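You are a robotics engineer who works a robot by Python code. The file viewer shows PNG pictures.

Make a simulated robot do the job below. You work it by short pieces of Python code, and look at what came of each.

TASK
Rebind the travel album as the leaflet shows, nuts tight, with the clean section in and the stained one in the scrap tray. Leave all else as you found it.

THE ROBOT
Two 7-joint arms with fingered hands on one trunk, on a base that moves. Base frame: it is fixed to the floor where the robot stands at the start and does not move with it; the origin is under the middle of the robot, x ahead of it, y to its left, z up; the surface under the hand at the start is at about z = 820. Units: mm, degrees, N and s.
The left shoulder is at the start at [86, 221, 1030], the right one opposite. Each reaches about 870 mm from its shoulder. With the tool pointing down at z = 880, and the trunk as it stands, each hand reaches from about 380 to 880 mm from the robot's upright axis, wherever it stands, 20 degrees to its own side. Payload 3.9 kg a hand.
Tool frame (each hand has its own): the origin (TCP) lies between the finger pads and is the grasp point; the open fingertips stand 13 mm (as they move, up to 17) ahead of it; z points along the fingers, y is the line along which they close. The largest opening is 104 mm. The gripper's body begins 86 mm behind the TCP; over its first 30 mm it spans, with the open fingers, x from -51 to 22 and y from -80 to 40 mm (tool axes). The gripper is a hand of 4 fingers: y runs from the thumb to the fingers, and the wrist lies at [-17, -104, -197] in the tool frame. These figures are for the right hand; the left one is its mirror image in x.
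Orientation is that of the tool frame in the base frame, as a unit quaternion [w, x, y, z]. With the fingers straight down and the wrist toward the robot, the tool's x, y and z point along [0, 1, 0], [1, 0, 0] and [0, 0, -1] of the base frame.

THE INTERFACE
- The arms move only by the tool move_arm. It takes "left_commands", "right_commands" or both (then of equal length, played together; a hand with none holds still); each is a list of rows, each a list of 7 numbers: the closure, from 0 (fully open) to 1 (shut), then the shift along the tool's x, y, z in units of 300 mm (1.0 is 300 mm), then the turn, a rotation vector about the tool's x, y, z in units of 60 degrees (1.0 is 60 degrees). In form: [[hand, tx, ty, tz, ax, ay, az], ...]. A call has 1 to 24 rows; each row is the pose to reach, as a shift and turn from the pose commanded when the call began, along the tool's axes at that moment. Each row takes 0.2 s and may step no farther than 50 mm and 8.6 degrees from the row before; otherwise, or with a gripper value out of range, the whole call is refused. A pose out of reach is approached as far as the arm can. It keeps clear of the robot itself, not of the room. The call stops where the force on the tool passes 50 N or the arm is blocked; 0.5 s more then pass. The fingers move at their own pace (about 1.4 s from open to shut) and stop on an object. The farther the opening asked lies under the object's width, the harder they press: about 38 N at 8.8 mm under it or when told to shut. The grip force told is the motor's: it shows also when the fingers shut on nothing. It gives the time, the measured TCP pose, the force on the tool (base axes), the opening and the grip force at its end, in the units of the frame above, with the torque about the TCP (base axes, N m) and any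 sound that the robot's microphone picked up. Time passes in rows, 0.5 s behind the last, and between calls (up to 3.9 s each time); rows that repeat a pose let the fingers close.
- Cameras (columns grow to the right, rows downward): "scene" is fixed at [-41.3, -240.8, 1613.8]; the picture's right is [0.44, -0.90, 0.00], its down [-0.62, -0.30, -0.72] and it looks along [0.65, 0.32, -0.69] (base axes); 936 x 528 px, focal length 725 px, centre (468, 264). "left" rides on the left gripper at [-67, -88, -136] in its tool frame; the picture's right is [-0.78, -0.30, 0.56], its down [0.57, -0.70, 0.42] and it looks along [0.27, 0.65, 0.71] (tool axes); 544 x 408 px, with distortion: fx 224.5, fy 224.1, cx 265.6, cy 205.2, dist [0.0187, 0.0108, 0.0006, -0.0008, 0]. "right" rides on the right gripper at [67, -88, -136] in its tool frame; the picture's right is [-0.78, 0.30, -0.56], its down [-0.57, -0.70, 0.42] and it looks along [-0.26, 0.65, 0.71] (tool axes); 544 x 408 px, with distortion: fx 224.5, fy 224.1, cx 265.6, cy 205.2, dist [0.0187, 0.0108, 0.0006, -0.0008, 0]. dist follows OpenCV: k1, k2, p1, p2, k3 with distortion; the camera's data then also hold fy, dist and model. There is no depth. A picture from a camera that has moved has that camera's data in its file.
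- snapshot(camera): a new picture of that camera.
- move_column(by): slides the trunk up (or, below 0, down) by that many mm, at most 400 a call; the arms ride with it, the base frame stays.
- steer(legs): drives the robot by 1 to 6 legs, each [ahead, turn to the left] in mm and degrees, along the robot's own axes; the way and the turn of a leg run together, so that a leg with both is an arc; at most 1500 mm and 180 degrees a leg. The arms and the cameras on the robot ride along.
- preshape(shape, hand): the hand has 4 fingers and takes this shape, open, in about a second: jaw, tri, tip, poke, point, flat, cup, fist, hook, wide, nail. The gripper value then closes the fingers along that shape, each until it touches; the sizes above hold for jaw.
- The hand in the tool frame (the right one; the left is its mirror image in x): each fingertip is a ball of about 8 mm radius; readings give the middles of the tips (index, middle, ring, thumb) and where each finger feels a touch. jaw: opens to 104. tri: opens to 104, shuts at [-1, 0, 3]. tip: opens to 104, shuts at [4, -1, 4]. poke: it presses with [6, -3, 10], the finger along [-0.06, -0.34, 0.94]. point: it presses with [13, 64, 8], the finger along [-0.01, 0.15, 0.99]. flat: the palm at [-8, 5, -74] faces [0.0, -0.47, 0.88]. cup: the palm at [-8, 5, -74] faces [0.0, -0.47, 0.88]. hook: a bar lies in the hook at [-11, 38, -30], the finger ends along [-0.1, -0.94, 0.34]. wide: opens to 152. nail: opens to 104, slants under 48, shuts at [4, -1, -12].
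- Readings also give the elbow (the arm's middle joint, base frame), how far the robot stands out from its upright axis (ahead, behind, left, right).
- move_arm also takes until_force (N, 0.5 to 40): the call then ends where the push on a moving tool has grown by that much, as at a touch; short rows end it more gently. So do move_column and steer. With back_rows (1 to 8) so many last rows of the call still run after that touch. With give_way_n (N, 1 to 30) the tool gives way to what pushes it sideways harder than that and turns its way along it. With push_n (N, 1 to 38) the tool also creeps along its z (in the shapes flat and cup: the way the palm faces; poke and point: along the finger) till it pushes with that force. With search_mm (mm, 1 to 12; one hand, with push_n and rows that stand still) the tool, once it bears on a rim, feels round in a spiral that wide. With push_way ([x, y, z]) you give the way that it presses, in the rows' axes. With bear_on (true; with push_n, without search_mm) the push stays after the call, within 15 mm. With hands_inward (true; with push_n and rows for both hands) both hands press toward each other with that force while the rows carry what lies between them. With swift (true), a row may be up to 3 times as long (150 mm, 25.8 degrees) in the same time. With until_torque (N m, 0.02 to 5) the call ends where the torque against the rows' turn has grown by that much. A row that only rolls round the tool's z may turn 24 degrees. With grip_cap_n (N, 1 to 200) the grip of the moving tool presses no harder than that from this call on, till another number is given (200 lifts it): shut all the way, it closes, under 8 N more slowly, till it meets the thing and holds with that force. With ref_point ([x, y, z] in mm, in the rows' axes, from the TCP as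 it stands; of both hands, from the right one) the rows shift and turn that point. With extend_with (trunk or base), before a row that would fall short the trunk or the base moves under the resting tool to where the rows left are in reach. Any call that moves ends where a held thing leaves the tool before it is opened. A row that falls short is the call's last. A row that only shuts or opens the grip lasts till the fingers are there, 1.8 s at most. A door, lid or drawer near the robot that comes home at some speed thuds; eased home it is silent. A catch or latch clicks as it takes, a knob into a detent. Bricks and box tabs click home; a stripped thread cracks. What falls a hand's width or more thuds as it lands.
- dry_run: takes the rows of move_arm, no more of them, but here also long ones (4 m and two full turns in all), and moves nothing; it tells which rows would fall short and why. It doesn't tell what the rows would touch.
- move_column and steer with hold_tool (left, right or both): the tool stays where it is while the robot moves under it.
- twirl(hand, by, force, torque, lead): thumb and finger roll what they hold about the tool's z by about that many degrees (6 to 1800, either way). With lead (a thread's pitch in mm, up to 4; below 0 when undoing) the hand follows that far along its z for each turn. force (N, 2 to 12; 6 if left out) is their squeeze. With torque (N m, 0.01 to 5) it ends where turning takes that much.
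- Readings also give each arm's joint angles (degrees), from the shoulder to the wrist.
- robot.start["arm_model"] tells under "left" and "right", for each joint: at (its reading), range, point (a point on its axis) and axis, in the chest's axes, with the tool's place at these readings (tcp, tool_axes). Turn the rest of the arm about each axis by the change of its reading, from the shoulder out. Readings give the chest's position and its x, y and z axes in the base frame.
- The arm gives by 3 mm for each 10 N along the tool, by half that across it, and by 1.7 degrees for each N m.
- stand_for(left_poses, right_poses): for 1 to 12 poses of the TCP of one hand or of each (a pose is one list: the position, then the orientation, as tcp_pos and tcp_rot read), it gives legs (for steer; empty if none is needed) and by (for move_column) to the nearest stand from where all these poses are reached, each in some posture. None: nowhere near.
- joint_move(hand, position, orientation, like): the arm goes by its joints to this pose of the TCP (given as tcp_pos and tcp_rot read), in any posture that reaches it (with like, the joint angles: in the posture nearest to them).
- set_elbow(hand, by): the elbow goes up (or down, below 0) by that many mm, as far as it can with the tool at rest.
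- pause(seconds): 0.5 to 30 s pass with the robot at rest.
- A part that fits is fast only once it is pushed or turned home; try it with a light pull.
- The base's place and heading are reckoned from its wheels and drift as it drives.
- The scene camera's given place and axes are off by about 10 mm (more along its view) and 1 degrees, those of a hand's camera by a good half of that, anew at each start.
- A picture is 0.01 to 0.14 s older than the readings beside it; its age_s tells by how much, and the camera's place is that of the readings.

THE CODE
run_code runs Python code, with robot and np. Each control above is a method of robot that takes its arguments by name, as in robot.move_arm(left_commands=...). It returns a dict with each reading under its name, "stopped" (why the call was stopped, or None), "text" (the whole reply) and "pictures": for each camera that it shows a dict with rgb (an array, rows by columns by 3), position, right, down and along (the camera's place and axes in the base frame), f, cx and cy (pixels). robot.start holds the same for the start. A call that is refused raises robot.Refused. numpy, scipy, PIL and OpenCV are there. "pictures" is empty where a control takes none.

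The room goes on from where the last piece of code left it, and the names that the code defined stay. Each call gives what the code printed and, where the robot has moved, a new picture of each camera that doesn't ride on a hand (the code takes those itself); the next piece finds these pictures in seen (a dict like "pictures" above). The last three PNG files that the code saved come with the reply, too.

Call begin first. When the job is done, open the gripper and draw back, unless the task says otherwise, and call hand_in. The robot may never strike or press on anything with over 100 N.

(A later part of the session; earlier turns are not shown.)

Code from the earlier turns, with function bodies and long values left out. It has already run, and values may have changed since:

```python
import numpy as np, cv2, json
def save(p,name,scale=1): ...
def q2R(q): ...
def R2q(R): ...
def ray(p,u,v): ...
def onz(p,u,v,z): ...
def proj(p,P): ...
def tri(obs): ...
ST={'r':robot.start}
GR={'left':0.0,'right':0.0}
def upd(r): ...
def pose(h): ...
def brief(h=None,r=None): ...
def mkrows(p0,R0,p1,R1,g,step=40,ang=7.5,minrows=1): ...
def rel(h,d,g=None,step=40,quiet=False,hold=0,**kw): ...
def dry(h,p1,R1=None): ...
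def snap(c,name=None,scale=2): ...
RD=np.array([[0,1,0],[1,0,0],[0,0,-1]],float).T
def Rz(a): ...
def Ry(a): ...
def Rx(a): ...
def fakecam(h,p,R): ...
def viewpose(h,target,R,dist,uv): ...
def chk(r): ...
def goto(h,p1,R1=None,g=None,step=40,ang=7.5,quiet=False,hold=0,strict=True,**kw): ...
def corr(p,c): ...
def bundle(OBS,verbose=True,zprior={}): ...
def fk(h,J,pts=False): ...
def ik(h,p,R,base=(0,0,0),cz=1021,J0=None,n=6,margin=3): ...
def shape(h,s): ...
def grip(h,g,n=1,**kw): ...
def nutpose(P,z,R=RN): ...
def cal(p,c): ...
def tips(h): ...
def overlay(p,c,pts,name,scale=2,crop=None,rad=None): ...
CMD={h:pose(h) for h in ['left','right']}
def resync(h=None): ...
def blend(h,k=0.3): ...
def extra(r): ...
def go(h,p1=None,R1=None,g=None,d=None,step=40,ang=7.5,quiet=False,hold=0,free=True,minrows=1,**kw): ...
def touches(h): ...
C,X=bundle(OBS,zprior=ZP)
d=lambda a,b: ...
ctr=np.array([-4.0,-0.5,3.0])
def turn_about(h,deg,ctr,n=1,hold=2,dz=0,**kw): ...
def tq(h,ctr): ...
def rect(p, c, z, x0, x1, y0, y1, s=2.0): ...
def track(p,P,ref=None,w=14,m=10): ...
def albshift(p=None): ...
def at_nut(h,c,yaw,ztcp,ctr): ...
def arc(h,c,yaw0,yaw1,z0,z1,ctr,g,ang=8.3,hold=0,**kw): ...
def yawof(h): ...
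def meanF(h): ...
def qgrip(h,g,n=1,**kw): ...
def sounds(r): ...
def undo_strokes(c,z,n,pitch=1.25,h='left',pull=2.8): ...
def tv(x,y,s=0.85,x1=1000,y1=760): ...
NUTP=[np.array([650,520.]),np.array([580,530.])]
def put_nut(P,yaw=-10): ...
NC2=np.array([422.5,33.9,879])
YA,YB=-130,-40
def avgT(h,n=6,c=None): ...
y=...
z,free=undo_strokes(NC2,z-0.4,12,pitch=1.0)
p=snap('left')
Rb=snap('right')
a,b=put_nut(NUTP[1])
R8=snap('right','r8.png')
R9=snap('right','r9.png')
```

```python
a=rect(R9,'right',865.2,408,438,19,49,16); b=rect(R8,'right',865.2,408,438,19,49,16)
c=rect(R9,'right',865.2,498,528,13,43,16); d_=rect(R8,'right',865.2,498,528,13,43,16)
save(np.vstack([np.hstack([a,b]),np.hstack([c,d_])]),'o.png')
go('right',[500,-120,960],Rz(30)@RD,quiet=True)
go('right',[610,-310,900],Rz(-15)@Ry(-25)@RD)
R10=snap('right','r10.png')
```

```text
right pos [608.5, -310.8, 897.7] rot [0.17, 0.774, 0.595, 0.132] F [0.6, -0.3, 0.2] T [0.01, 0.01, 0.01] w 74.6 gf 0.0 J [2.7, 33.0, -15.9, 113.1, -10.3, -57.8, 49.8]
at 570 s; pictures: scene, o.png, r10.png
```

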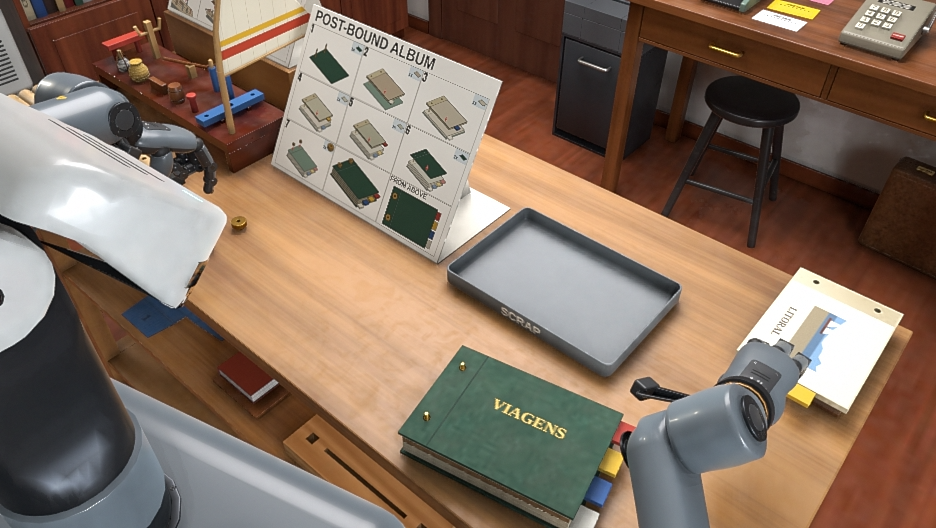

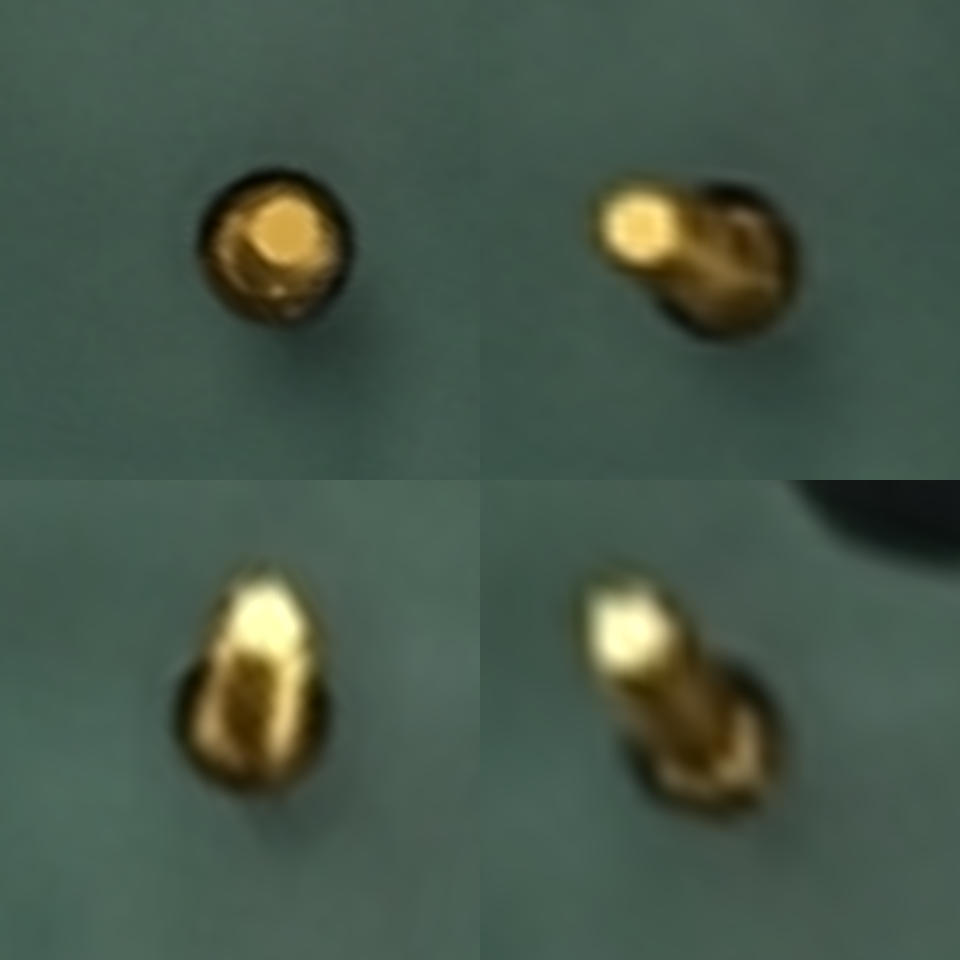

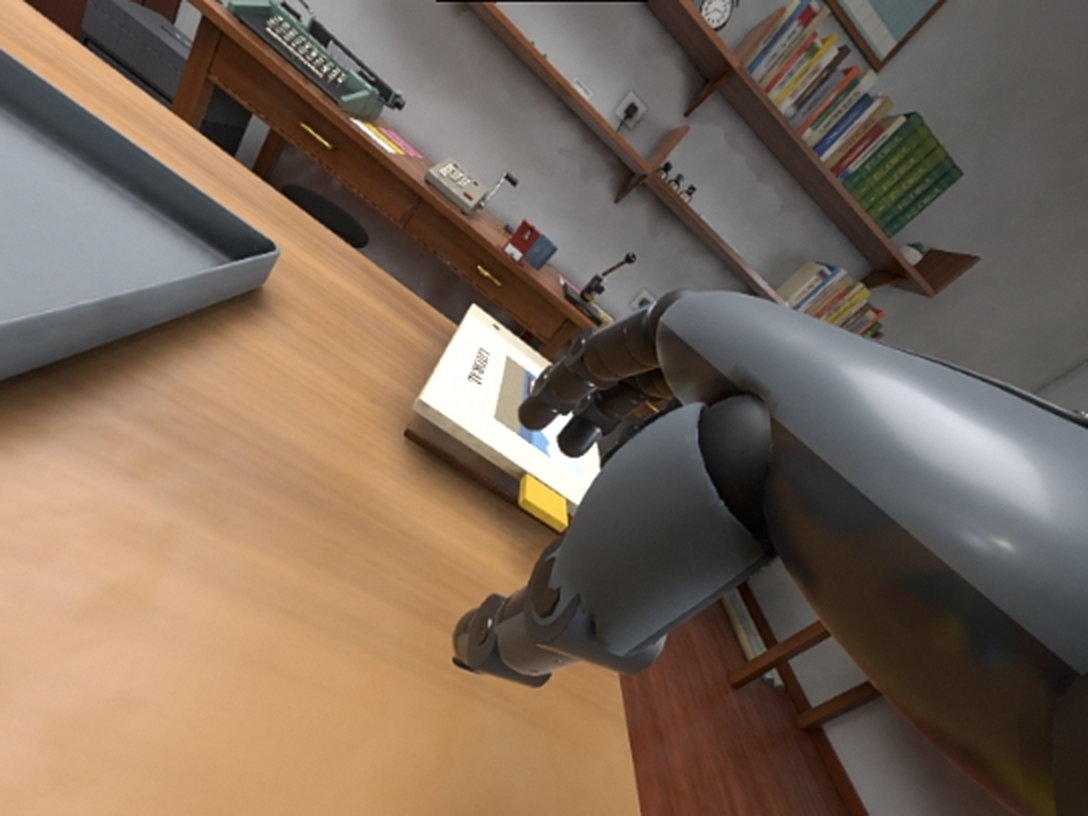

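```python
Sx=snap('scene'); albshift(Sx)
cur={n:X[n][:2]+track(Sx,X[n])[0] for n in 'ABCD'}
cc=np.mean(list(cur.values()),0); u=(cur['A']+cur['B']-cur['C']-cur['D']); v=(cur['A']+cur['C']-cur['B']-cur['D'])
print(cc,np.degrees(np.arctan2(-u[0],u[1])),np.degrees(np.arctan2(v[1],v[0])))
TILT=45
def side_R(h,yaw,tilt=None):
    t=np.radians(TILT if tilt is None else tilt); s=1 if h=='left' else -1
    y=np.array([0,s*np.cos(t),-np.sin(t)]); z=np.array([0,-s*np.sin(t),-np.cos(t)]); x=np.cross(y,z)
    return Rz(yaw)@np.array([x,y,z]).T
FT={'left':np.array([11.2,60,2.2]),'right':np.array([-11.2,60,2.2])}
def side_pose(h,c,yaw,half,zball,dx=0):
    s=1 if h=='left' else -1; R=side_R(h,yaw)
    b=np.array([c[0],c[1],zball])+Rz(yaw)@np.array([dx,s*(half+8),0])
    return b-R@FT[h],R
for c,zb in [(cc,863),([565,265],836),([565,265],826)]:
    for h in ['left','right']:
        p,R=side_pose(h,c,-3.5,115,zb); print(h,p,ik(h,p,R,cz=1181,n=4))
```

```text
{'A': (array([-2.41,  2.28], dtype=float32), 0.96), 'B': (array([-2.41, -0.13], dtype=float32), 0.99), 'C': (array([1.12, 1.89], dtype=float32), 0.99), 'D': (array([ 0.44, -0.65], dtype=float32), 0.95), 'N1': (array([ -4.62, -10.  ]), 0.18), 'N2': (array([ 3.32, -0.76], dtype=float32), 0.2)}
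[462.4 -64.1] -3.0165726000128648 -2.966091119480372
left [478.5  17.2 907. ] (np.float64(0.0), array([ 48.,  46., -52., 122.,  70., -94., 162.]))
right [ 468.5 -146.8  907. ] (np.float64(0.0), array([ 26.,  60., -32., 130.,  71., -96., 154.]))
left [581.2 346.3 880. ] (np.float64(0.0), array([ 33.,  63., -29.,  90.,  77., -92., 109.]))
right [571.2 182.3 880. ] (np.float64(0.0), array([ 60.,   0., -50.,  69.,  51., -94., 159.]))
left [581.2 346.3 870. ] (np.float64(0.0), array([ 35.,  66., -35.,  89.,  80., -88., 109.]))
right [571.2 182.3 870. ] (np.float64(0.1), array([ 59.,  -1., -49.,  68.,  49., -94., 158.]))
at 570 s; pictures: none, as the robot has not moved
```

```python
def edge_pose(h,c,yaw,half,zball,ti,tt,dx=0):
    # ti,tt: index and thumb tip centres in the tool frame; both touch the short edge
    s=1 if h=='left' else -1
    ti=np.array(ti,float); tt=np.array(tt,float); w=RD@(ti-tt)
    a=np.degrees(np.arctan2(w[1],w[0])); R=Rz(yaw-a)@RD
    b=np.array([c[0],c[1],zball])+Rz(yaw)@np.array([dx,s*(half+8),0])
    return b-R@((ti+tt)/2),R
TI={'left':[-9.5,28,4.3],'right':[9.5,28,4.3]}; TT=[0,-29,3]
for cz in [1250,1330,1400]:
  print(cz)
  for c,zb in [(cc,863),(cc,900),([565,265],836)]:
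    for h in ['left','right']:
        p,R=edge_pose(h,c,-3,115,zb,TI[h],TT,-8); print('  ',h,p,ik(h,p,R,cz=cz,n=3))
```

```text
1250
   left [460.8  63.9 866.6] (np.float64(0.0), array([ 15.,  33., -57., 120.,  -5., -87.,  73.]))
   right [ 447.4 -191.3  866.6] (np.float64(0.0), array([  2.,  51., -45., 130.,   0., -78.,  74.]))
   left [460.8  63.9 903.6] (np.float64(0.0), array([ 19.,  34., -56., 125.,  -1., -92.,  73.]))
   right [ 447.4 -191.3  903.6] (np.float64(0.0), array([  5.,  55., -43., 135.,   5., -82.,  75.]))
   left [563.4 393.  839.6] (np.float64(0.0), array([  5.,  60., -26., 101.,  31., -48.,  43.]))
   right [550.  137.8 839.6] (np.float64(0.0), array([ 62.,   7., -87.,  74.,  26., -80., 105.]))
1330
   left [460.8  63.9 866.6] (np.float64(0.0), array([ 14.,  32., -62., 108.,  -9., -75.,  78.]))
   right [ 447.4 -191.3  866.6] (np.float64(0.0), array([  3.,  50., -53., 117.,  -6., -67.,  81.]))
   left [460.8  63.9 903.6] (np.float64(0.0), array([ 15.,  34., -61., 114.,  -7., -80.,  77.]))
   right [ 447.4 -191.3  903.6] (np.float64(0.0), array([  7.,  56., -54., 124.,  -2., -71.,  83.]))
   left [563.4 393.  839.6] (np.float64(0.0), array([  6.,  49., -28.,  88.,  24., -41.,  38.]))
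   right [550.  137.8 839.6] (np.float64(0.0), array([ 52.,  -2., -87.,  57.,  16., -71., 103.]))
1400
   left [460.8  63.9 866.6] (np.float64(0.0), array([ 12.,  29., -64.,  95., -14., -65.,  82.]))
   right [ 447.4 -191.3  866.6] (np.float64(0.0), array([  0.,  42., -53., 103., -13., -58.,  81.]))
   left [460.8  63.9 903.6] (np.float64(0.0), array([ 14.,  32., -65., 102., -11., -71.,  82.]))
   right [ 447.4 -191.3  903.6] (np.float64(0.0), array([  3.,  48., -55., 111.,  -9., -63.,  83.]))
   left [563.4 393.  839.6] (np.float64(0.0), array([  8.,  40., -29.,  73.,  20., -32.,  35.]))
   right [550.  137.8 839.6] (np.float64(0.0), array([  52.,  -14., -101.,   32.,   24.,  -55.,  108.]))
at 570 s; pictures: none, as the robot has not moved
```

```python
go('right',[560,-290,960],Rz(0)@RD,quiet=True)
r=upd(robot.move_column(by=80)); resync(); print(r['chest position'])
shape('right','tip')
def go2(tl,tr,gl=None,gr=None,step=30,ang=6,hold=0,quiet=False,free=True,minrows=1,dryrun=False,**kw):
    gl=GR['left'] if gl is None else gl; gr=GR['right'] if gr is None else gr
    T={'left':tl,'right':tr}; G={'left':gl,'right':gr}
    n=max(len(mkrows(*CMD[h],*T[h],0,step,ang,minrows)) for h in T)
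    assert n+hold<=24,n
    rows={h:mkrows(*CMD[h],*T[h],G[h],1e9,1e9,n) for h in T}
    for h in T: rows[h]+= [rows[h][-1]]*hold
    if dryrun:
        r=robot.dry_run(left_commands=rows['left'],right_commands=rows['right']); print(r['text']); return r
    GR.update(G)
    r=upd(robot.move_arm(left_commands=rows['left'],right_commands=rows['right'],**kw))
    if chk(r) or 'push_n' in kw: resync()
    else:
        for h in T:
            CMD[h]=(np.array(T[h][0],float),T[h][1])
            if free: blend(h)
    if not quiet or chk(r): brief(); extra(r)
    if 'out of reach' in r['text'] or (r['stopped'] and 'until_force' not in kw): raise RuntimeError('move fell short')
    return r
def shift2(d,yaw=0,about=None,**kw):
    T=[]
    for h in ['left','right']:
        p,R=CMD[h]; a=p if about is None else np.array([about[0],about[1],p[2]])
        T.append((a+Rz(yaw)@(p-a)+np.array(d,float),Rz(yaw)@R))
    return go2(*T,**kw)
P={h:edge_pose(h,cc,-3,115+14,925,TI[h],TT,-8) for h in ['left','right']}
go('right',*P['right'],g=0.6)
go('left',[500,250,960],P['left'][1],quiet=True,g=0.6)
go('left',*P['left'],g=0.6)
print(ST['r']['left_fingertips'],ST['r']['right_fingertips'])
shift2([98,289,-20],dryrun=True)
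snap('left','l.png'); snap('right','r.png')
```

```text
[-0.5, 0.4, 1261.2]
right tip [[11.2, 54.1, 4.3], [-10.8, -2.9, -43.9], [-29.4, -6.6, -50.2], [0.0, -58.9, 0.5]] 101.6
right pos [446.2, -204.2, 927.3] rot [0.003, 0.779, 0.627, 0.004] F [0.2, 0.2, 0.1] T [0.05, 0.01, 0.03] w 34.0 gf 0.0 J [-6.1, 37.0, -30.0, 134.7, -1.9, -85.0, 54.8]
left pos [461.1, 78.6, 930.1] rot [0.0, 0.667, 0.745, 0.0] F [0.3, 0.1, 0.2] T [0.0, 0.0, -0.02] w 39.1 gf 0.0 J [31.0, 47.5, -64.9, 129.9, 10.1, -90.4, 85.2]
[[-9.3, 27.2, 4.7], [11.2, -3.7, -46.0], [30.2, -7.6, -53.7], [-0.8, -29.2, 3.8]] [[9.6, 27.4, 4.0], [-11.3, -2.6, -45.6], [-30.1, -6.6, -53.7], [0.5, -29.8, 3.4]]
every row is in reach
left fingertips at the last pose, as now bent (base frame): [[586.0, 361.0, 905.0], [553.0, 378.0, 956.0], [548.0, 396.0, 964.0], [529.0, 364.0, 907.0]]
right fingertips at the last pose, as now bent (base frame): [[575.0, 86.0, 904.0], [540.0, 74.0, 954.0], [532.0, 56.0, 961.0], [516.0, 90.0, 904.0]]
at 579 s; pictures: scene, l.png, r.png
```

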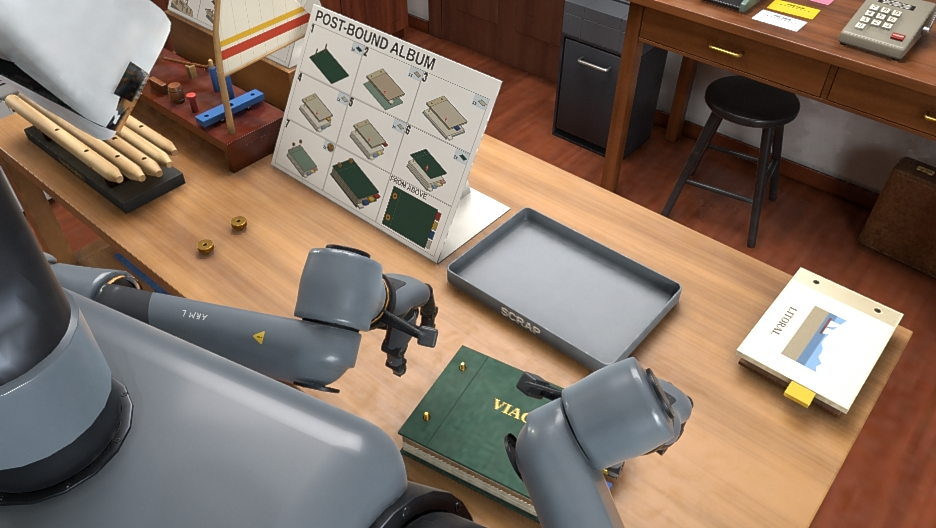

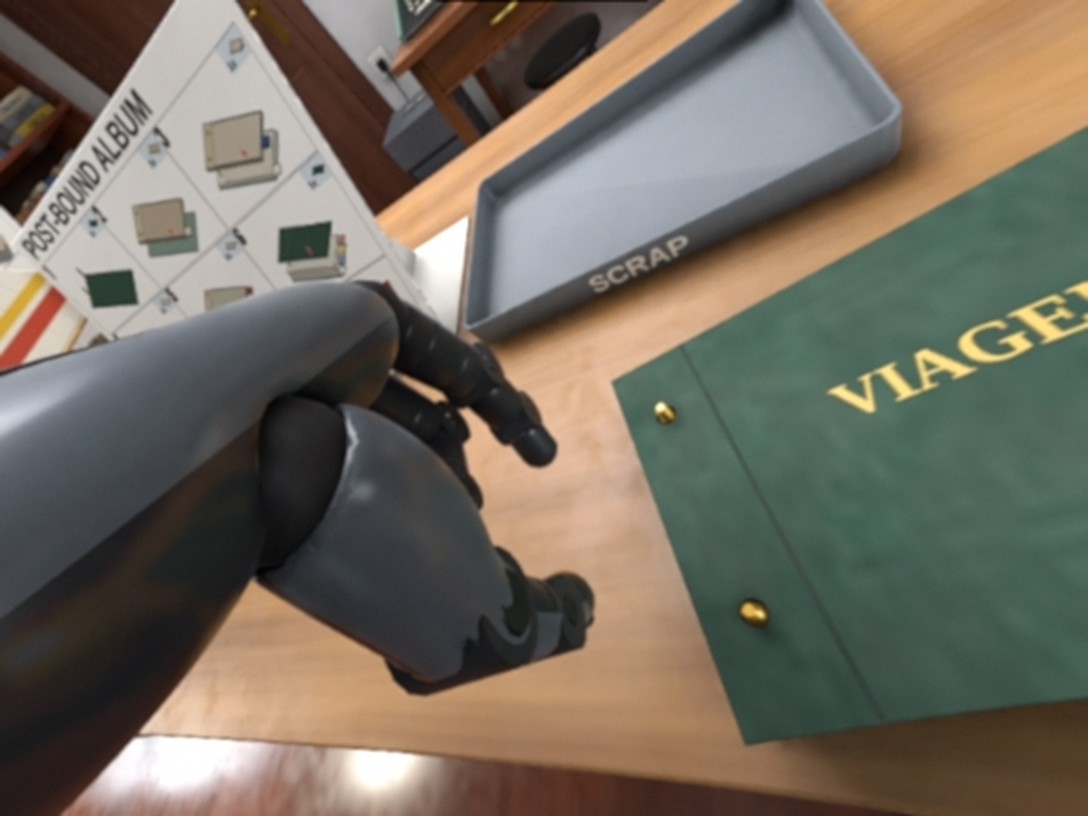

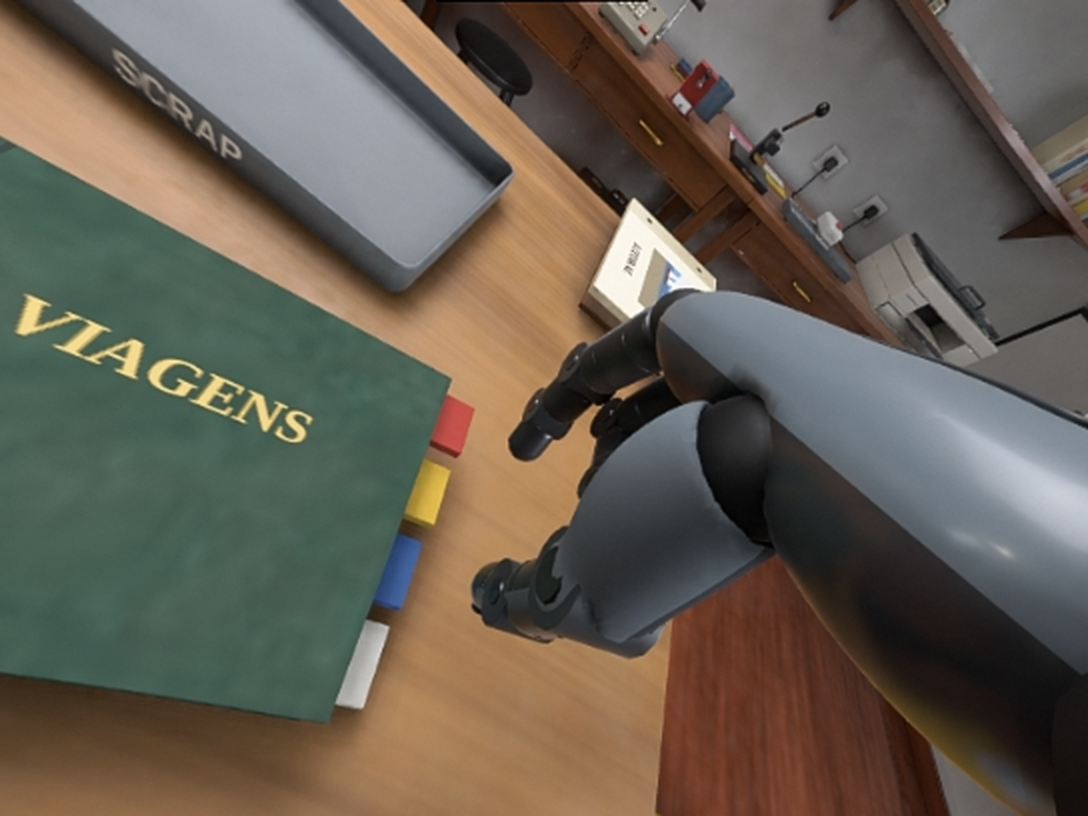

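```python
def both_pose(c,yaw,half,zb,dx=-8):
    out=[]
    for h in ['left','right']:
        f=ST['r'][h+'_fingertips']; out.append(edge_pose(h,c,yaw,half,zb,f[0],f[3],dx))
    return out
def show2():
    for h in ['left','right']:
        t=tips(h); print(h,'idx',t[0],'thumb',t[3],'F',meanF(h),'touch',touches(h))
go2(*both_pose(cc,-3,119,885),quiet=True)
go2(*both_pose(cc,-3,118,869.3),step=6,quiet=True,hold=4); show2()
def squeeze(N,n=12,**kw):
    r=upd(robot.move_arm(left_commands=[[GR['left'],0,0,0,0,0,0]]*n,right_commands=[[GR['right'],0,0,0,0,0,0]]*n,push_n=N,hands_inward=True,**kw))
    resync(); extra(r); return r
r=squeeze(7); show2(); brief()
albshift()
```

```text
left idx [489.8  60.6 868.5] thumb [432.8  63.2 869.6] F [-0.1 -0.1 -0.1] touch []
right idx [ 476.9 -192.   869.1] thumb [ 419.1 -188.8  869.7] F [ 0.   0.1 -0. ] touch []
  > left_mean force: [0.1, 5.38, 1.69]
  > left_touch: [[-13.6, 28.0, 11.2], -, -, [-4.1, -33.6, 9.6]]
  > right_mean force: [-0.32, -4.27, 1.89]
  > right_touch: [[13.8, 27.1, 8.5], -, -, [4.0, -29.7, 7.6]]
left idx [488.7  54.3 871.9] thumb [431.4  58.  873.5] F [0.1 5.4 1.7] touch [array([490.3,  49.8, 864.5]), None, None, array([428. ,  52.7, 866.2])]
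right idx [ 476.9 -183.5  870.1] thumb [ 419.5 -181.1  871.1] F [-0.3 -4.3  1.9] touch [array([ 477.5, -179.4,  865.6]), None, None, array([ 419.9, -177. ,  866.5])]
left pos [461.0, 60.3, 875.8] rot [-0.002, 0.668, 0.744, 0.002] F [1.0, 8.0, 2.1] T [0.09, -0.07, 0.0] w 40.7 gf 0.2 J [29.1, 42.5, -69.9, 121.3, 3.5, -85.6, 87.1]
right pos [448.1, -187.1, 874.2] rot [0.003, 0.778, 0.628, -0.003] F [0.6, -6.7, 3.2] T [0.01, 0.05, -0.02] w 40.9 gf 0.1 J [-6.2, 34.7, -35.7, 126.6, -7.5, -79.0, 58.1]
{'A': (array([-2.24,  1.01], dtype=float32), 0.95), 'B': (array([-2.01, -0.76], dtype=float32), 0.95), 'C': (array([8.57, 0.67], dtype=float32), 0.56), 'D': (array([  5.12, -10.  ]), 0.83), 'N1': (array([-10.  ,  -8.87]), 0.16), 'N2': (array([ -1.89, -10.  ]), 0.18)}
at 584 s; pictures: scene
```

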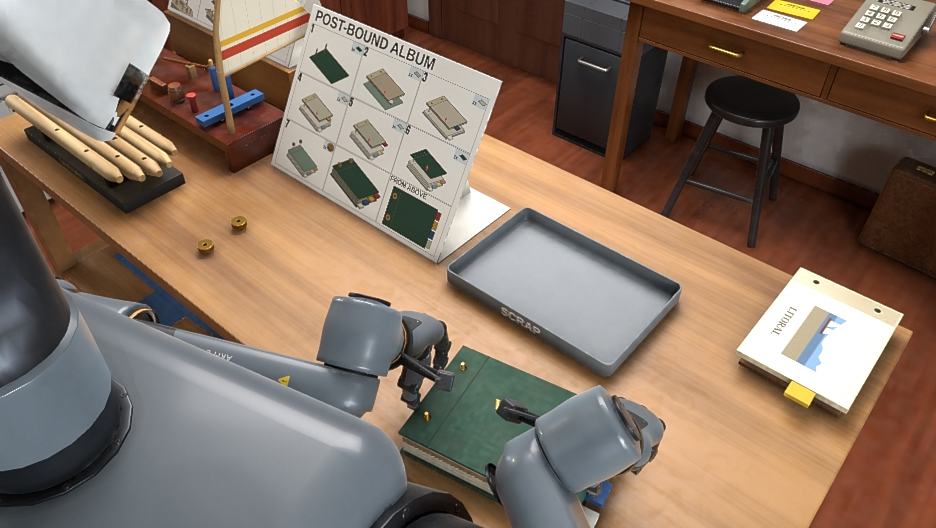

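```python
def spread(dd,dz=0,yaw=-3,**kw):
    u=Rz(yaw)@np.array([0,1.,0])
    return go2((CMD['left'][0]+u*dd+[0,0,dz],CMD['left'][1]),(CMD['right'][0]-u*dd+[0,0,dz],CMD['right'][1]),**kw)
spread(8,step=3,quiet=True,free=False); resync()
spread(5,70,quiet=True)
PARK=np.array([560,228.]); uP=(Rz(-3)@np.array([0,1.,0]))[:2]
def nut_uv(p):
    # centre of the dark hole near the expected place
    g=cv2.GaussianBlur(p['rgb'].astype(np.float32).sum(2),(0,0),1.5)
    return g
def pick_nut(P,yaw=-10,zt=835.3):
    p,R=at_nut('left',P,yaw,925,ctr)
    go('left',p,R,quiet=True,g=0.55)
    go('left',[p[0],p[1],860],R,quiet=True)
    go('left',[p[0],p[1],zt],R,quiet=True,step=6)
    pic=snap('left')
    qgrip('left',1.0,1,grip_cap_n=9); r=qgrip('left',1.0,3)
    print('w',r['left_grip_width'],meanF('left'),r['left_fingertips'][0],r['left_fingertips'][3])
    if r['left_grip_width']<15: raise RuntimeError('missed')
    go('left',d=[0,0,25],quiet=True,step=6); pic2=snap('left')
    go('left',d=[0,0,60],quiet=True)
    return pic,pic2
Sx=snap('scene')
print(onz(cal(Sx,'scene'),239,221.5,834.4),onz(cal(Sx,'scene'),205.5,244.5,834.4))
a,b=pick_nut([578.3,530]); 
NUTP2=[PARK-60*uP,PARK+60*uP]
c,d_=put_nut(NUTP2[0],yaw=-30)
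save(np.hstack([x['rgb'][200:320,220:340] for x in (a,b,c,d_)]),'o.png',3)
```

```text
[646.1 518.5 834.4] [575.2 528.9 834.4]
w 20.2 [-0.1  0.2 -0.1] [-7.8, 15.0, 3.5] [0.7, -20.1, 3.2]
left pos [558.5, 171.4, 834.6] rot [-0.001, 0.866, 0.501, 0.001] F [-0.2, -0.2, 0.7] T [-0.02, 0.01, 0.01] w 20.6 gf 9.2 J [28.9, 57.8, -58.6, 105.7, 35.7, -40.5, 33.0]
STOPPED: stopped in row 14 (left hand): the force on the tool changed by as much as was asked; the commanded pose now lies on the row's line, as far along as the tool got
  > left_touch: [[-7.2, 10.8, 4.0], -, -, [-1.9, -13.6, 2.9]]
  > stopped in row 14 (left hand): the force on the tool changed by as much as was asked; the commanded pose now lies on the row's line, as far along as the tool got
[array([564.3, 159.8, 830.6]), None, None, array([545.8, 176.5, 831.7])]
39.5 []
  > left_mean force: [-0.11, -0.25, 0.24]
  > right_mean force: [0.03, -0.03, 0.04]
nut at [556.3 168.4 831.2]
at 608 s; pictures: scene, o.png
```

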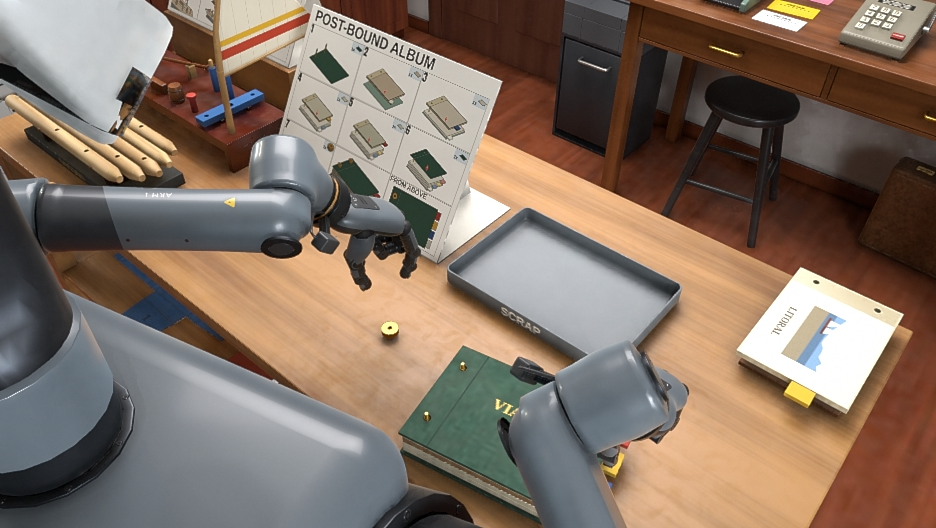

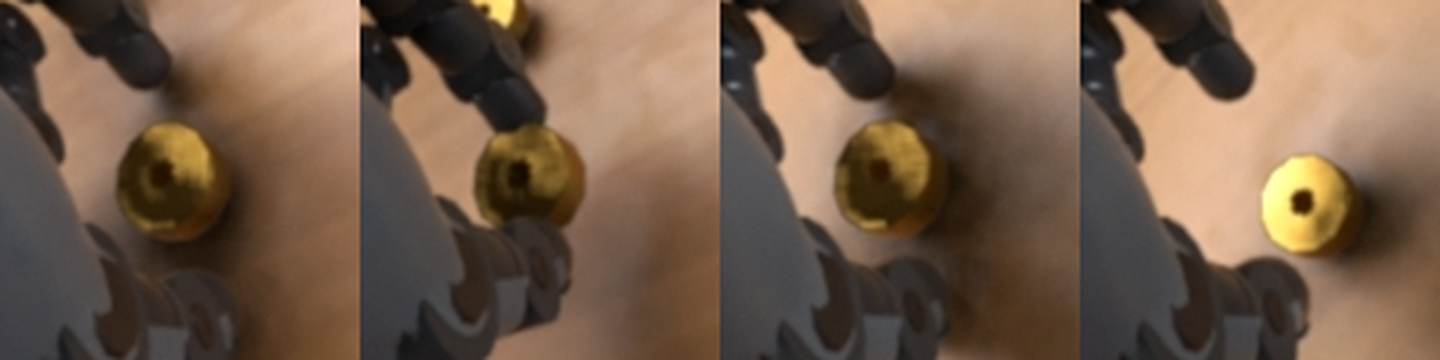

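```python
a,b=pick_nut([650.1,520.5]); 
c,d_=put_nut(NUTP2[1],yaw=-30)
save(np.hstack([x['rgb'][200:320,220:340] for x in (a,b,c,d_)]),'o.png',3)
qgrip('left',0.4); qgrip('left',0.6)
cc2=cc+np.array([0.1,-0.8])
P=both_pose(cc2,-3,125,925)
go('left',*P[0],quiet=True); go('right',*P[1],quiet=True)
go2(*both_pose(cc2,-3,119,885),quiet=True)
go2(*both_pose(cc2,-3,118,862.8),step=5,quiet=True,hold=4); show2()
r=squeeze(7); show2()
```

```text
w 19.5 [-0.1  0.   0.2] [-7.5, 15.3, 3.8] [1.1, -19.3, 2.8]
left pos [566.1, 291.5, 834.7] rot [-0.001, 0.866, 0.5, -0.002] F [-0.4, 0.7, 0.6] T [-0.01, 0.02, 0.03] w 19.3 gf 8.9 J [25.8, 69.0, -53.8, 101.2, 58.0, -31.3, 12.2]
STOPPED: stopped in row 14 (left hand): the force on the tool changed by as much as was asked; the commanded pose now lies on the row's line, as far along as the tool got
  > left_touch: [[-7.4, 10.3, 3.7], -, -, [-1.3, -13.2, 2.5]]
  > stopped in row 14 (left hand): the force on the tool changed by as much as was asked; the commanded pose now lies on the row's line, as far along as the tool got
[array([571.3, 279.9, 831. ]), None, None, array([554. , 297. , 832.3])]
39.3 []
  > left_mean force: [-0.09, 0.21, 0.41]
  > right_mean force: [0.11, 0.22, 0.15]
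nut at [563.8 288.3 831.4]
left idx [489.2  59.  861.6] thumb [431.2  62.2 863.4] F [ 0.1 -0.1 -0.2] touch []
right idx [ 477.  -191.1  861.5] thumb [ 418.3 -187.9  862.8] F [0.1 0.1 0. ] touch []
  > left_mean force: [0.13, 6.85, 0.74]
  > left_touch: [[-14.8, 28.8, 2.2], -, -, [-6.4, -31.9, -0.4]]
  > right_mean force: [-0.15, -4.63, -0.06]
  > right_touch: [[14.8, 20.8, 1.1], -, -, [6.9, -23.0, -0.2]]
left idx [489.4  56.2 861.7] thumb [432.   59.4 863.3] F [0.1 6.8 0.7] touch [array([491.7,  50.3, 863.8]), None, None, array([430.5,  52.7, 866.4])]
right idx [ 470.2 -186.   861.1] thumb [ 428.6 -184.   863.1] F [-0.1 -4.6 -0.1] touch [array([ 472.4, -179.5,  863. ]), None, None, array([ 428. , -177.3,  864.3])]
at 638 s; pictures: scene, o.png
```

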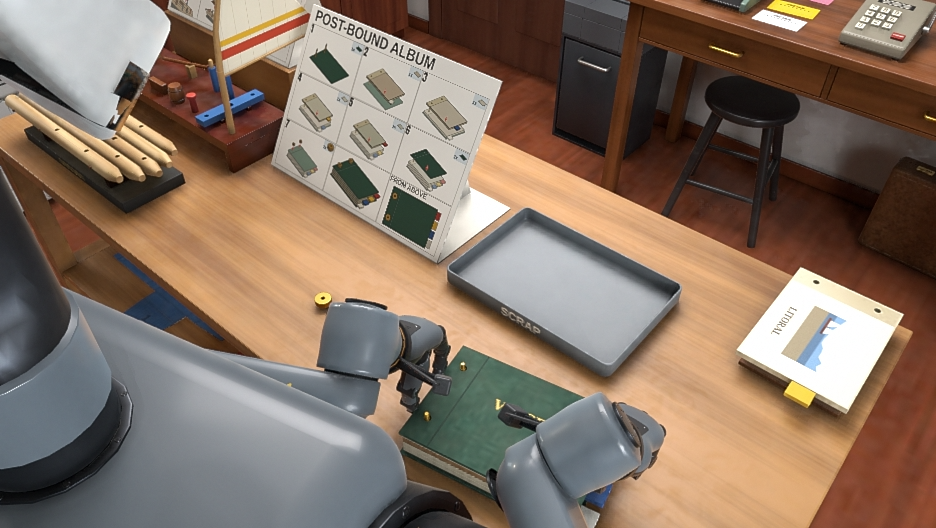

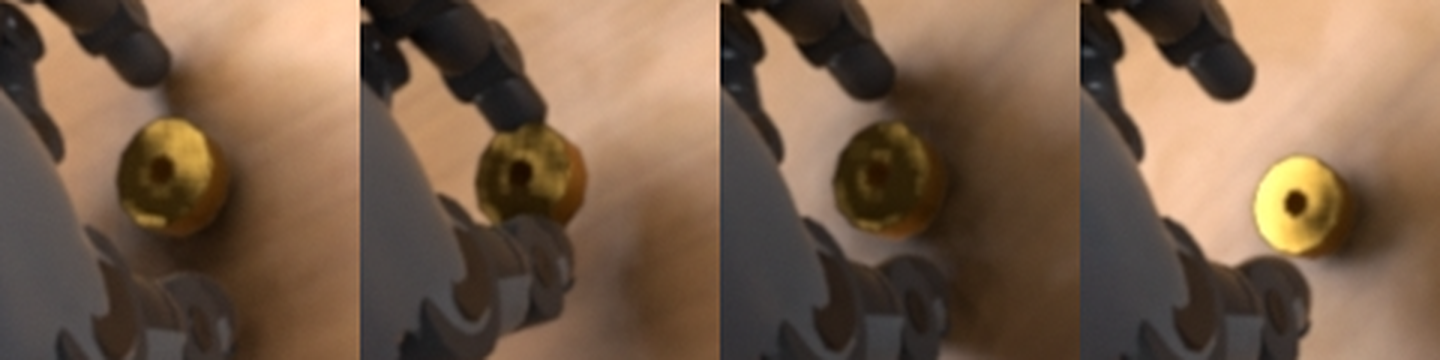

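```python
brief(); print(GR)
r=upd(robot.pause(seconds=2)); brief(); show2()
snap('left','l.png'); snap('right','r.png')
```

```text
left pos [461.6, 62.2, 866.0] rot [-0.001, 0.672, 0.741, 0.001] F [0.6, 8.8, 0.3] T [0.0, -0.03, -0.03] w 41.4 gf 0.1 J [24.9, 40.7, -67.1, 119.7, 0.9, -83.8, 83.7]
right pos [448.8, -189.2, 864.2] rot [0.003, 0.783, 0.622, -0.002] F [-0.5, -3.6, 0.2] T [0.02, 0.03, -0.06] w 34.3 gf 3.4 J [-7.1, 34.1, -35.5, 125.3, -8.5, -77.5, 58.5]
{'left': 0.6, 'right': 0.6}
left pos [461.6, 62.3, 865.9] rot [-0.001, 0.671, 0.741, 0.001] F [0.2, 7.5, 0.7] T [0.0, -0.02, -0.06] w 42.1 gf 0.0 J [24.9, 40.7, -67.1, 119.7, 0.9, -83.7, 83.6]
right pos [448.9, -188.6, 866.4] rot [0.003, 0.783, 0.622, -0.002] F [-0.2, -4.8, 0.5] T [-0.01, 0.01, -0.01] w 37.6 gf 1.0 J [-7.1, 34.1, -35.5, 125.4, -8.4, -77.6, 58.5]
left idx [489.4  56.3 861.6] thumb [432.   59.5 863.2] F [0.1 8.6 0.7] touch [array([491.4,  50.5, 863.9]), None, None, array([430.4,  51.9, 866.2])]
right idx [ 475.1 -185.5  862. ] thumb [ 423.6 -183.7  863.1] F [-0.1 -4.5  0.6] touch [array([ 476.8, -179.3,  864.6]), None, None, array([ 421.7, -176.7,  865. ])]
at 640 s; pictures: scene, l.png, r.png
```

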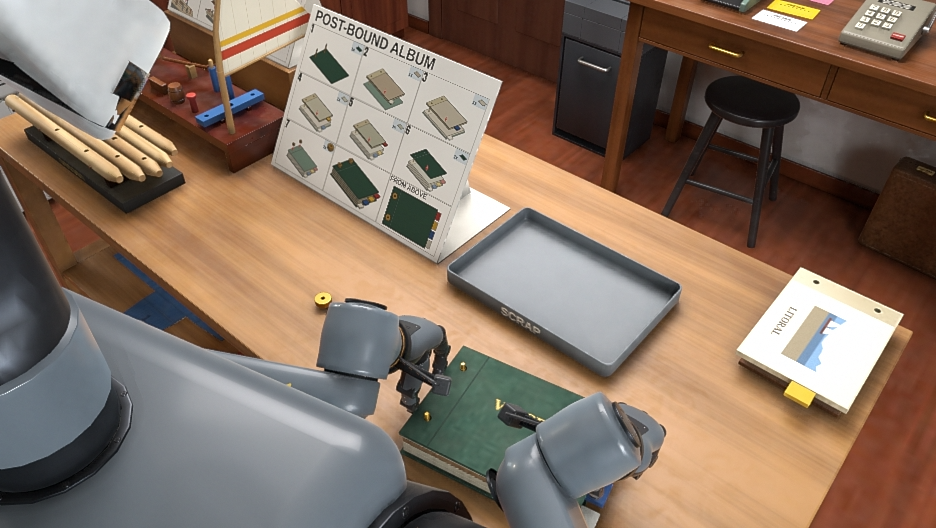

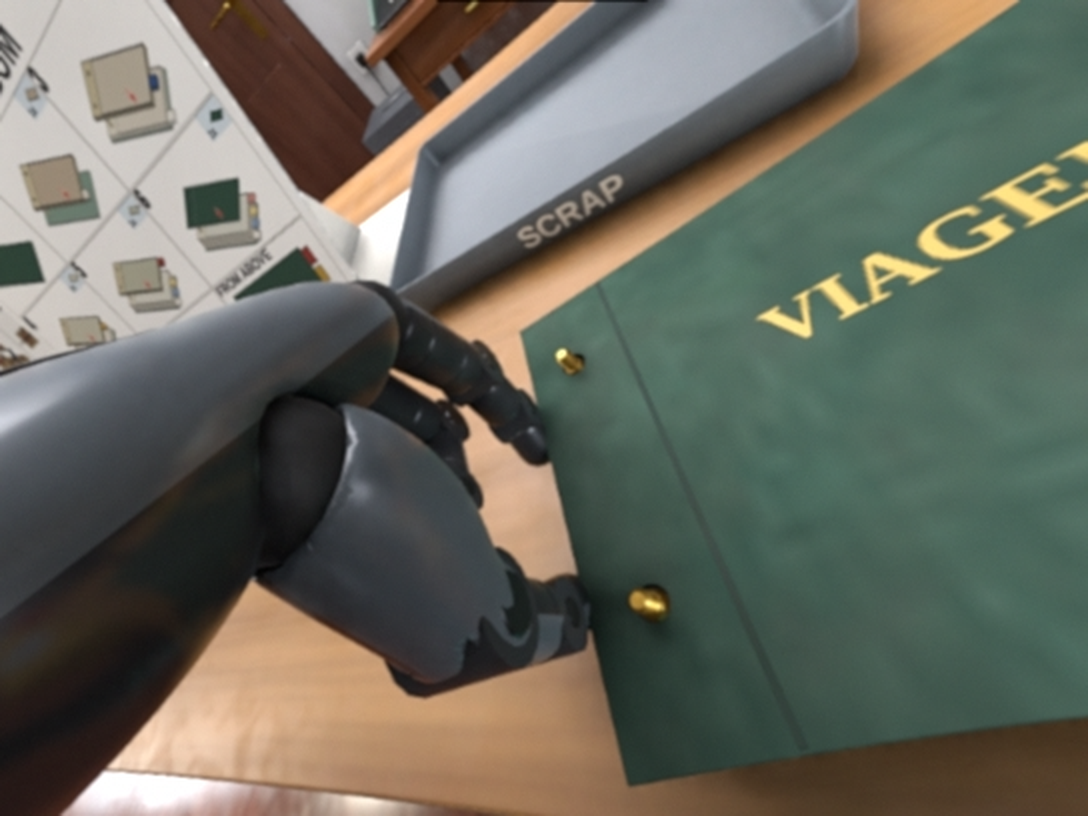

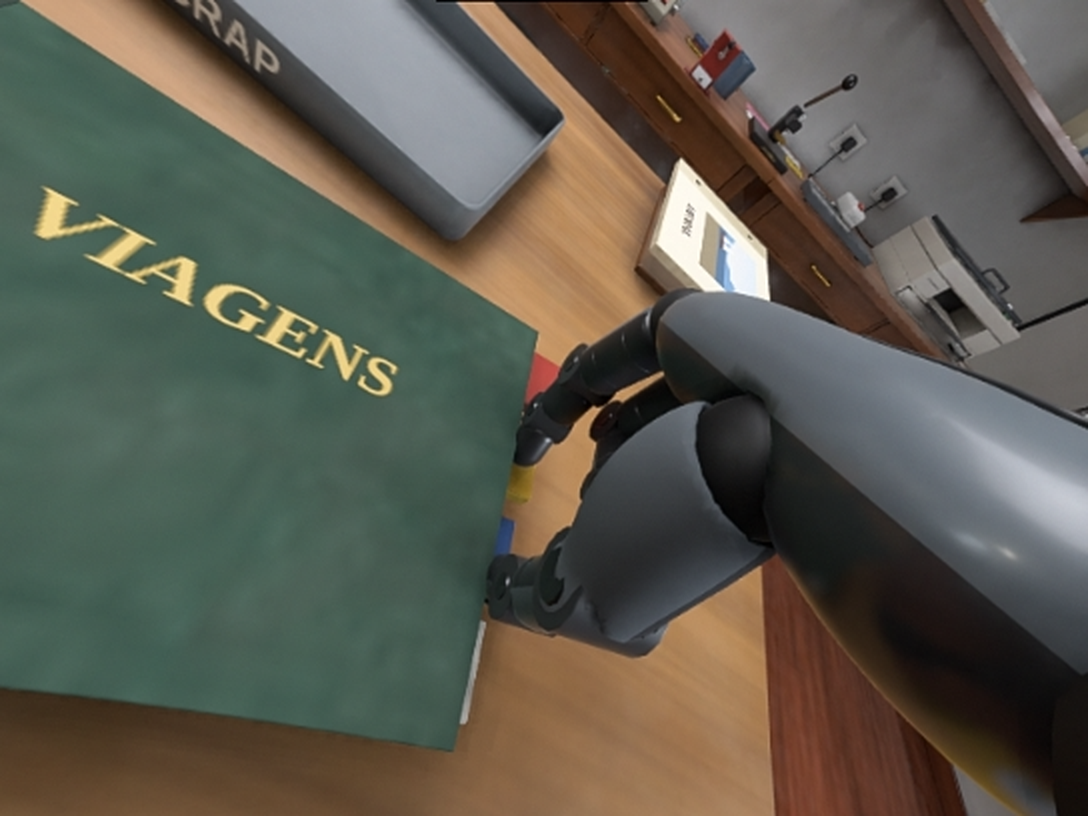

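```python
def FF(): return meanF('left'),meanF('right')
def carry(d,N=8,step=10,hold=4,yaw=0,about=None,**kw):
    r=shift2(d,yaw=yaw,about=about,step=step,hold=hold,quiet=True,free=False,push_n=N,hands_inward=True,**kw)
    a,b=FF(); print('L',r['left_tcp_pos'],'R',r['right_tcp_pos'],'FL',a,'FR',b,'sum',a+b,'w',r['left_grip_width'],r['right_grip_width'],sounds(r)); return r
def plain(d,step=10,hold=4,yaw=0,about=None,**kw):
    r=shift2(d,yaw=yaw,about=about,step=step,hold=hold,quiet=True,free=False,**kw)
    a,b=FF(); print('L',r['left_tcp_pos'],'R',r['right_tcp_pos'],'FL',a,'FR',b,'sum',a+b,'w',r['left_grip_width'],r['right_grip_width'],sounds(r)); return r
resync()
plain([0,0.8,0],grip_cap_n=1,hold=6)
carry([0,0,2],hold=6)
carry([0,0,2],hold=6)
show2()
LC0=snap('left','l.png')
```

```text
L [461.8, 62.6, 865.9] R [449.0, -188.3, 866.5] FL [-0.2  7.1  0.6] FR [-0.2 -5.3  0.2] sum [-0.4  1.8  0.9] w 39.0 37.6 []
L [461.8, 62.2, 867.1] R [449.5, -188.3, 868.3] FL [ 0.1  8.2 -1.4] FR [-0.3 -7.1 -0.8] sum [-0.2  1.  -2.2] w 40.7 37.6 []
L [462.6, 61.8, 868.7] R [448.7, -188.1, 869.0] FL [ 0.2  8.5 -1. ] FR [-0.2 -7.5 -0.9] sum [ 0.1  1.  -1.9] w 41.8 37.6 []
left idx [490.2  55.8 864.2] thumb [432.7  58.7 865.6] F [ 0.2  8.5 -1. ] touch [array([491.9,  49.5, 867. ]), None, None, array([431. ,  51.1, 867.5])]
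right idx [ 474.9 -185.   864.6] thumb [ 423.9 -183.9  865.8] F [-0.2 -7.5 -0.9] touch [array([ 476.5, -179. ,  867.6]), None, None, array([ 421.6, -176.9,  868. ])]
at 645 s; pictures: scene, l.png
```

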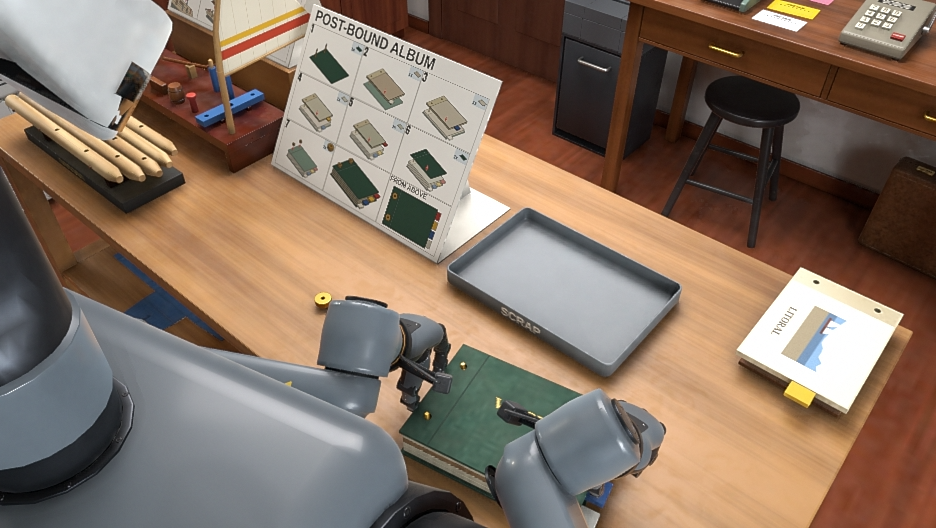

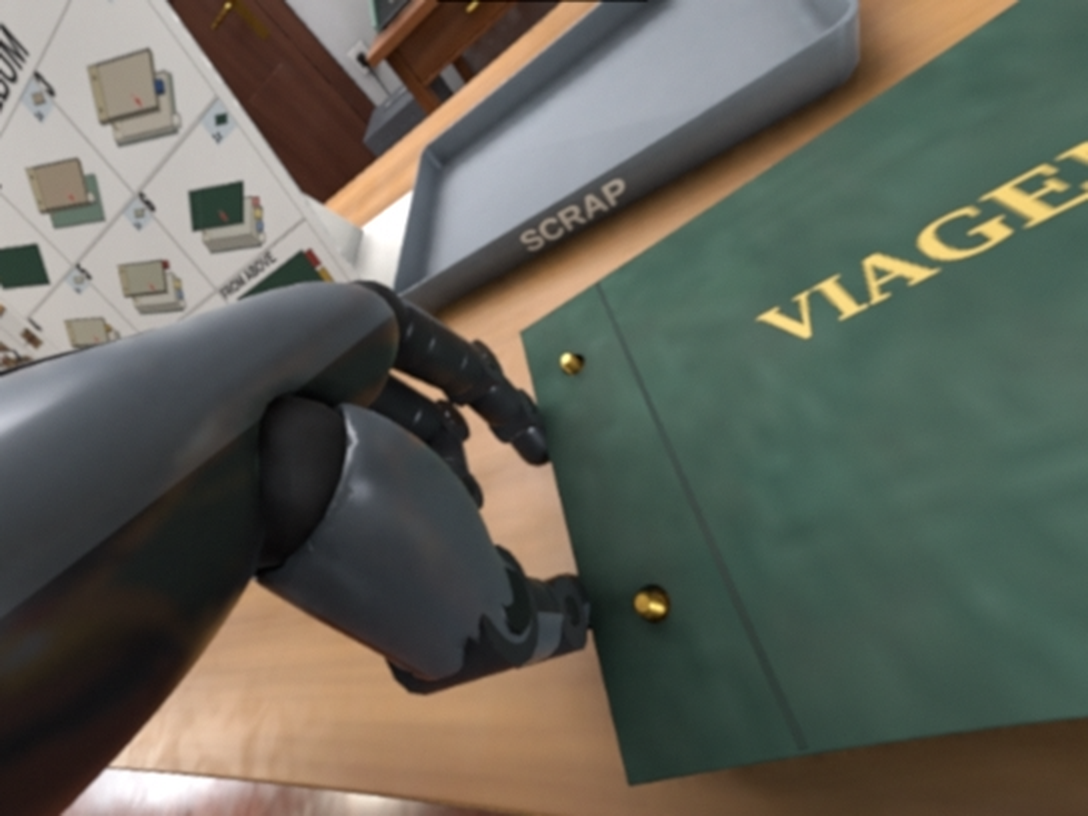

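```python
carry([0,0.3,5],step=2.5,hold=5)
carry([0,0,8],step=3,hold=5)
LC1=snap('left')
carry([0,0,20],step=5,hold=8)
show2()
LC2=snap('left','l.png')
```

```text
L [461.1, 61.9, 874.9] R [449.4, -188.4, 874.1] FL [ 0.1  7.7 -0.6] FR [-0.1 -7.4 -0.6] sum [ 0.   0.3 -1.2] w 41.1 37.6 []
L [462.0, 61.8, 881.7] R [449.8, -188.7, 881.0] FL [ 0.2  7.9 -0.6] FR [-0.1 -8.2 -0.5] sum [ 0.1 -0.4 -1.1] w 41.4 37.7 []
L [461.1, 61.9, 900.1] R [449.0, -189.4, 902.0] FL [ 0.   8.  -0.5] FR [-0.2 -7.7 -0.5] sum [-0.1  0.3 -1. ] w 40.6 37.8 []
left idx [489.8  55.5 895.6] thumb [430.7  59.3 896.9] F [ 0.   8.  -0.5] touch [array([489.8,  50. , 898.4]), None, None, array([431. ,  51.9, 899.1])]
right idx [ 476.5 -186.2  897.6] thumb [ 424.2 -185.2  898.9] F [-0.2 -7.7 -0.5] touch [array([ 476.5, -180.7,  899.4]), None, None, array([ 422.3, -178.6,  901. ])]
at 651 s; pictures: scene, l.png
```

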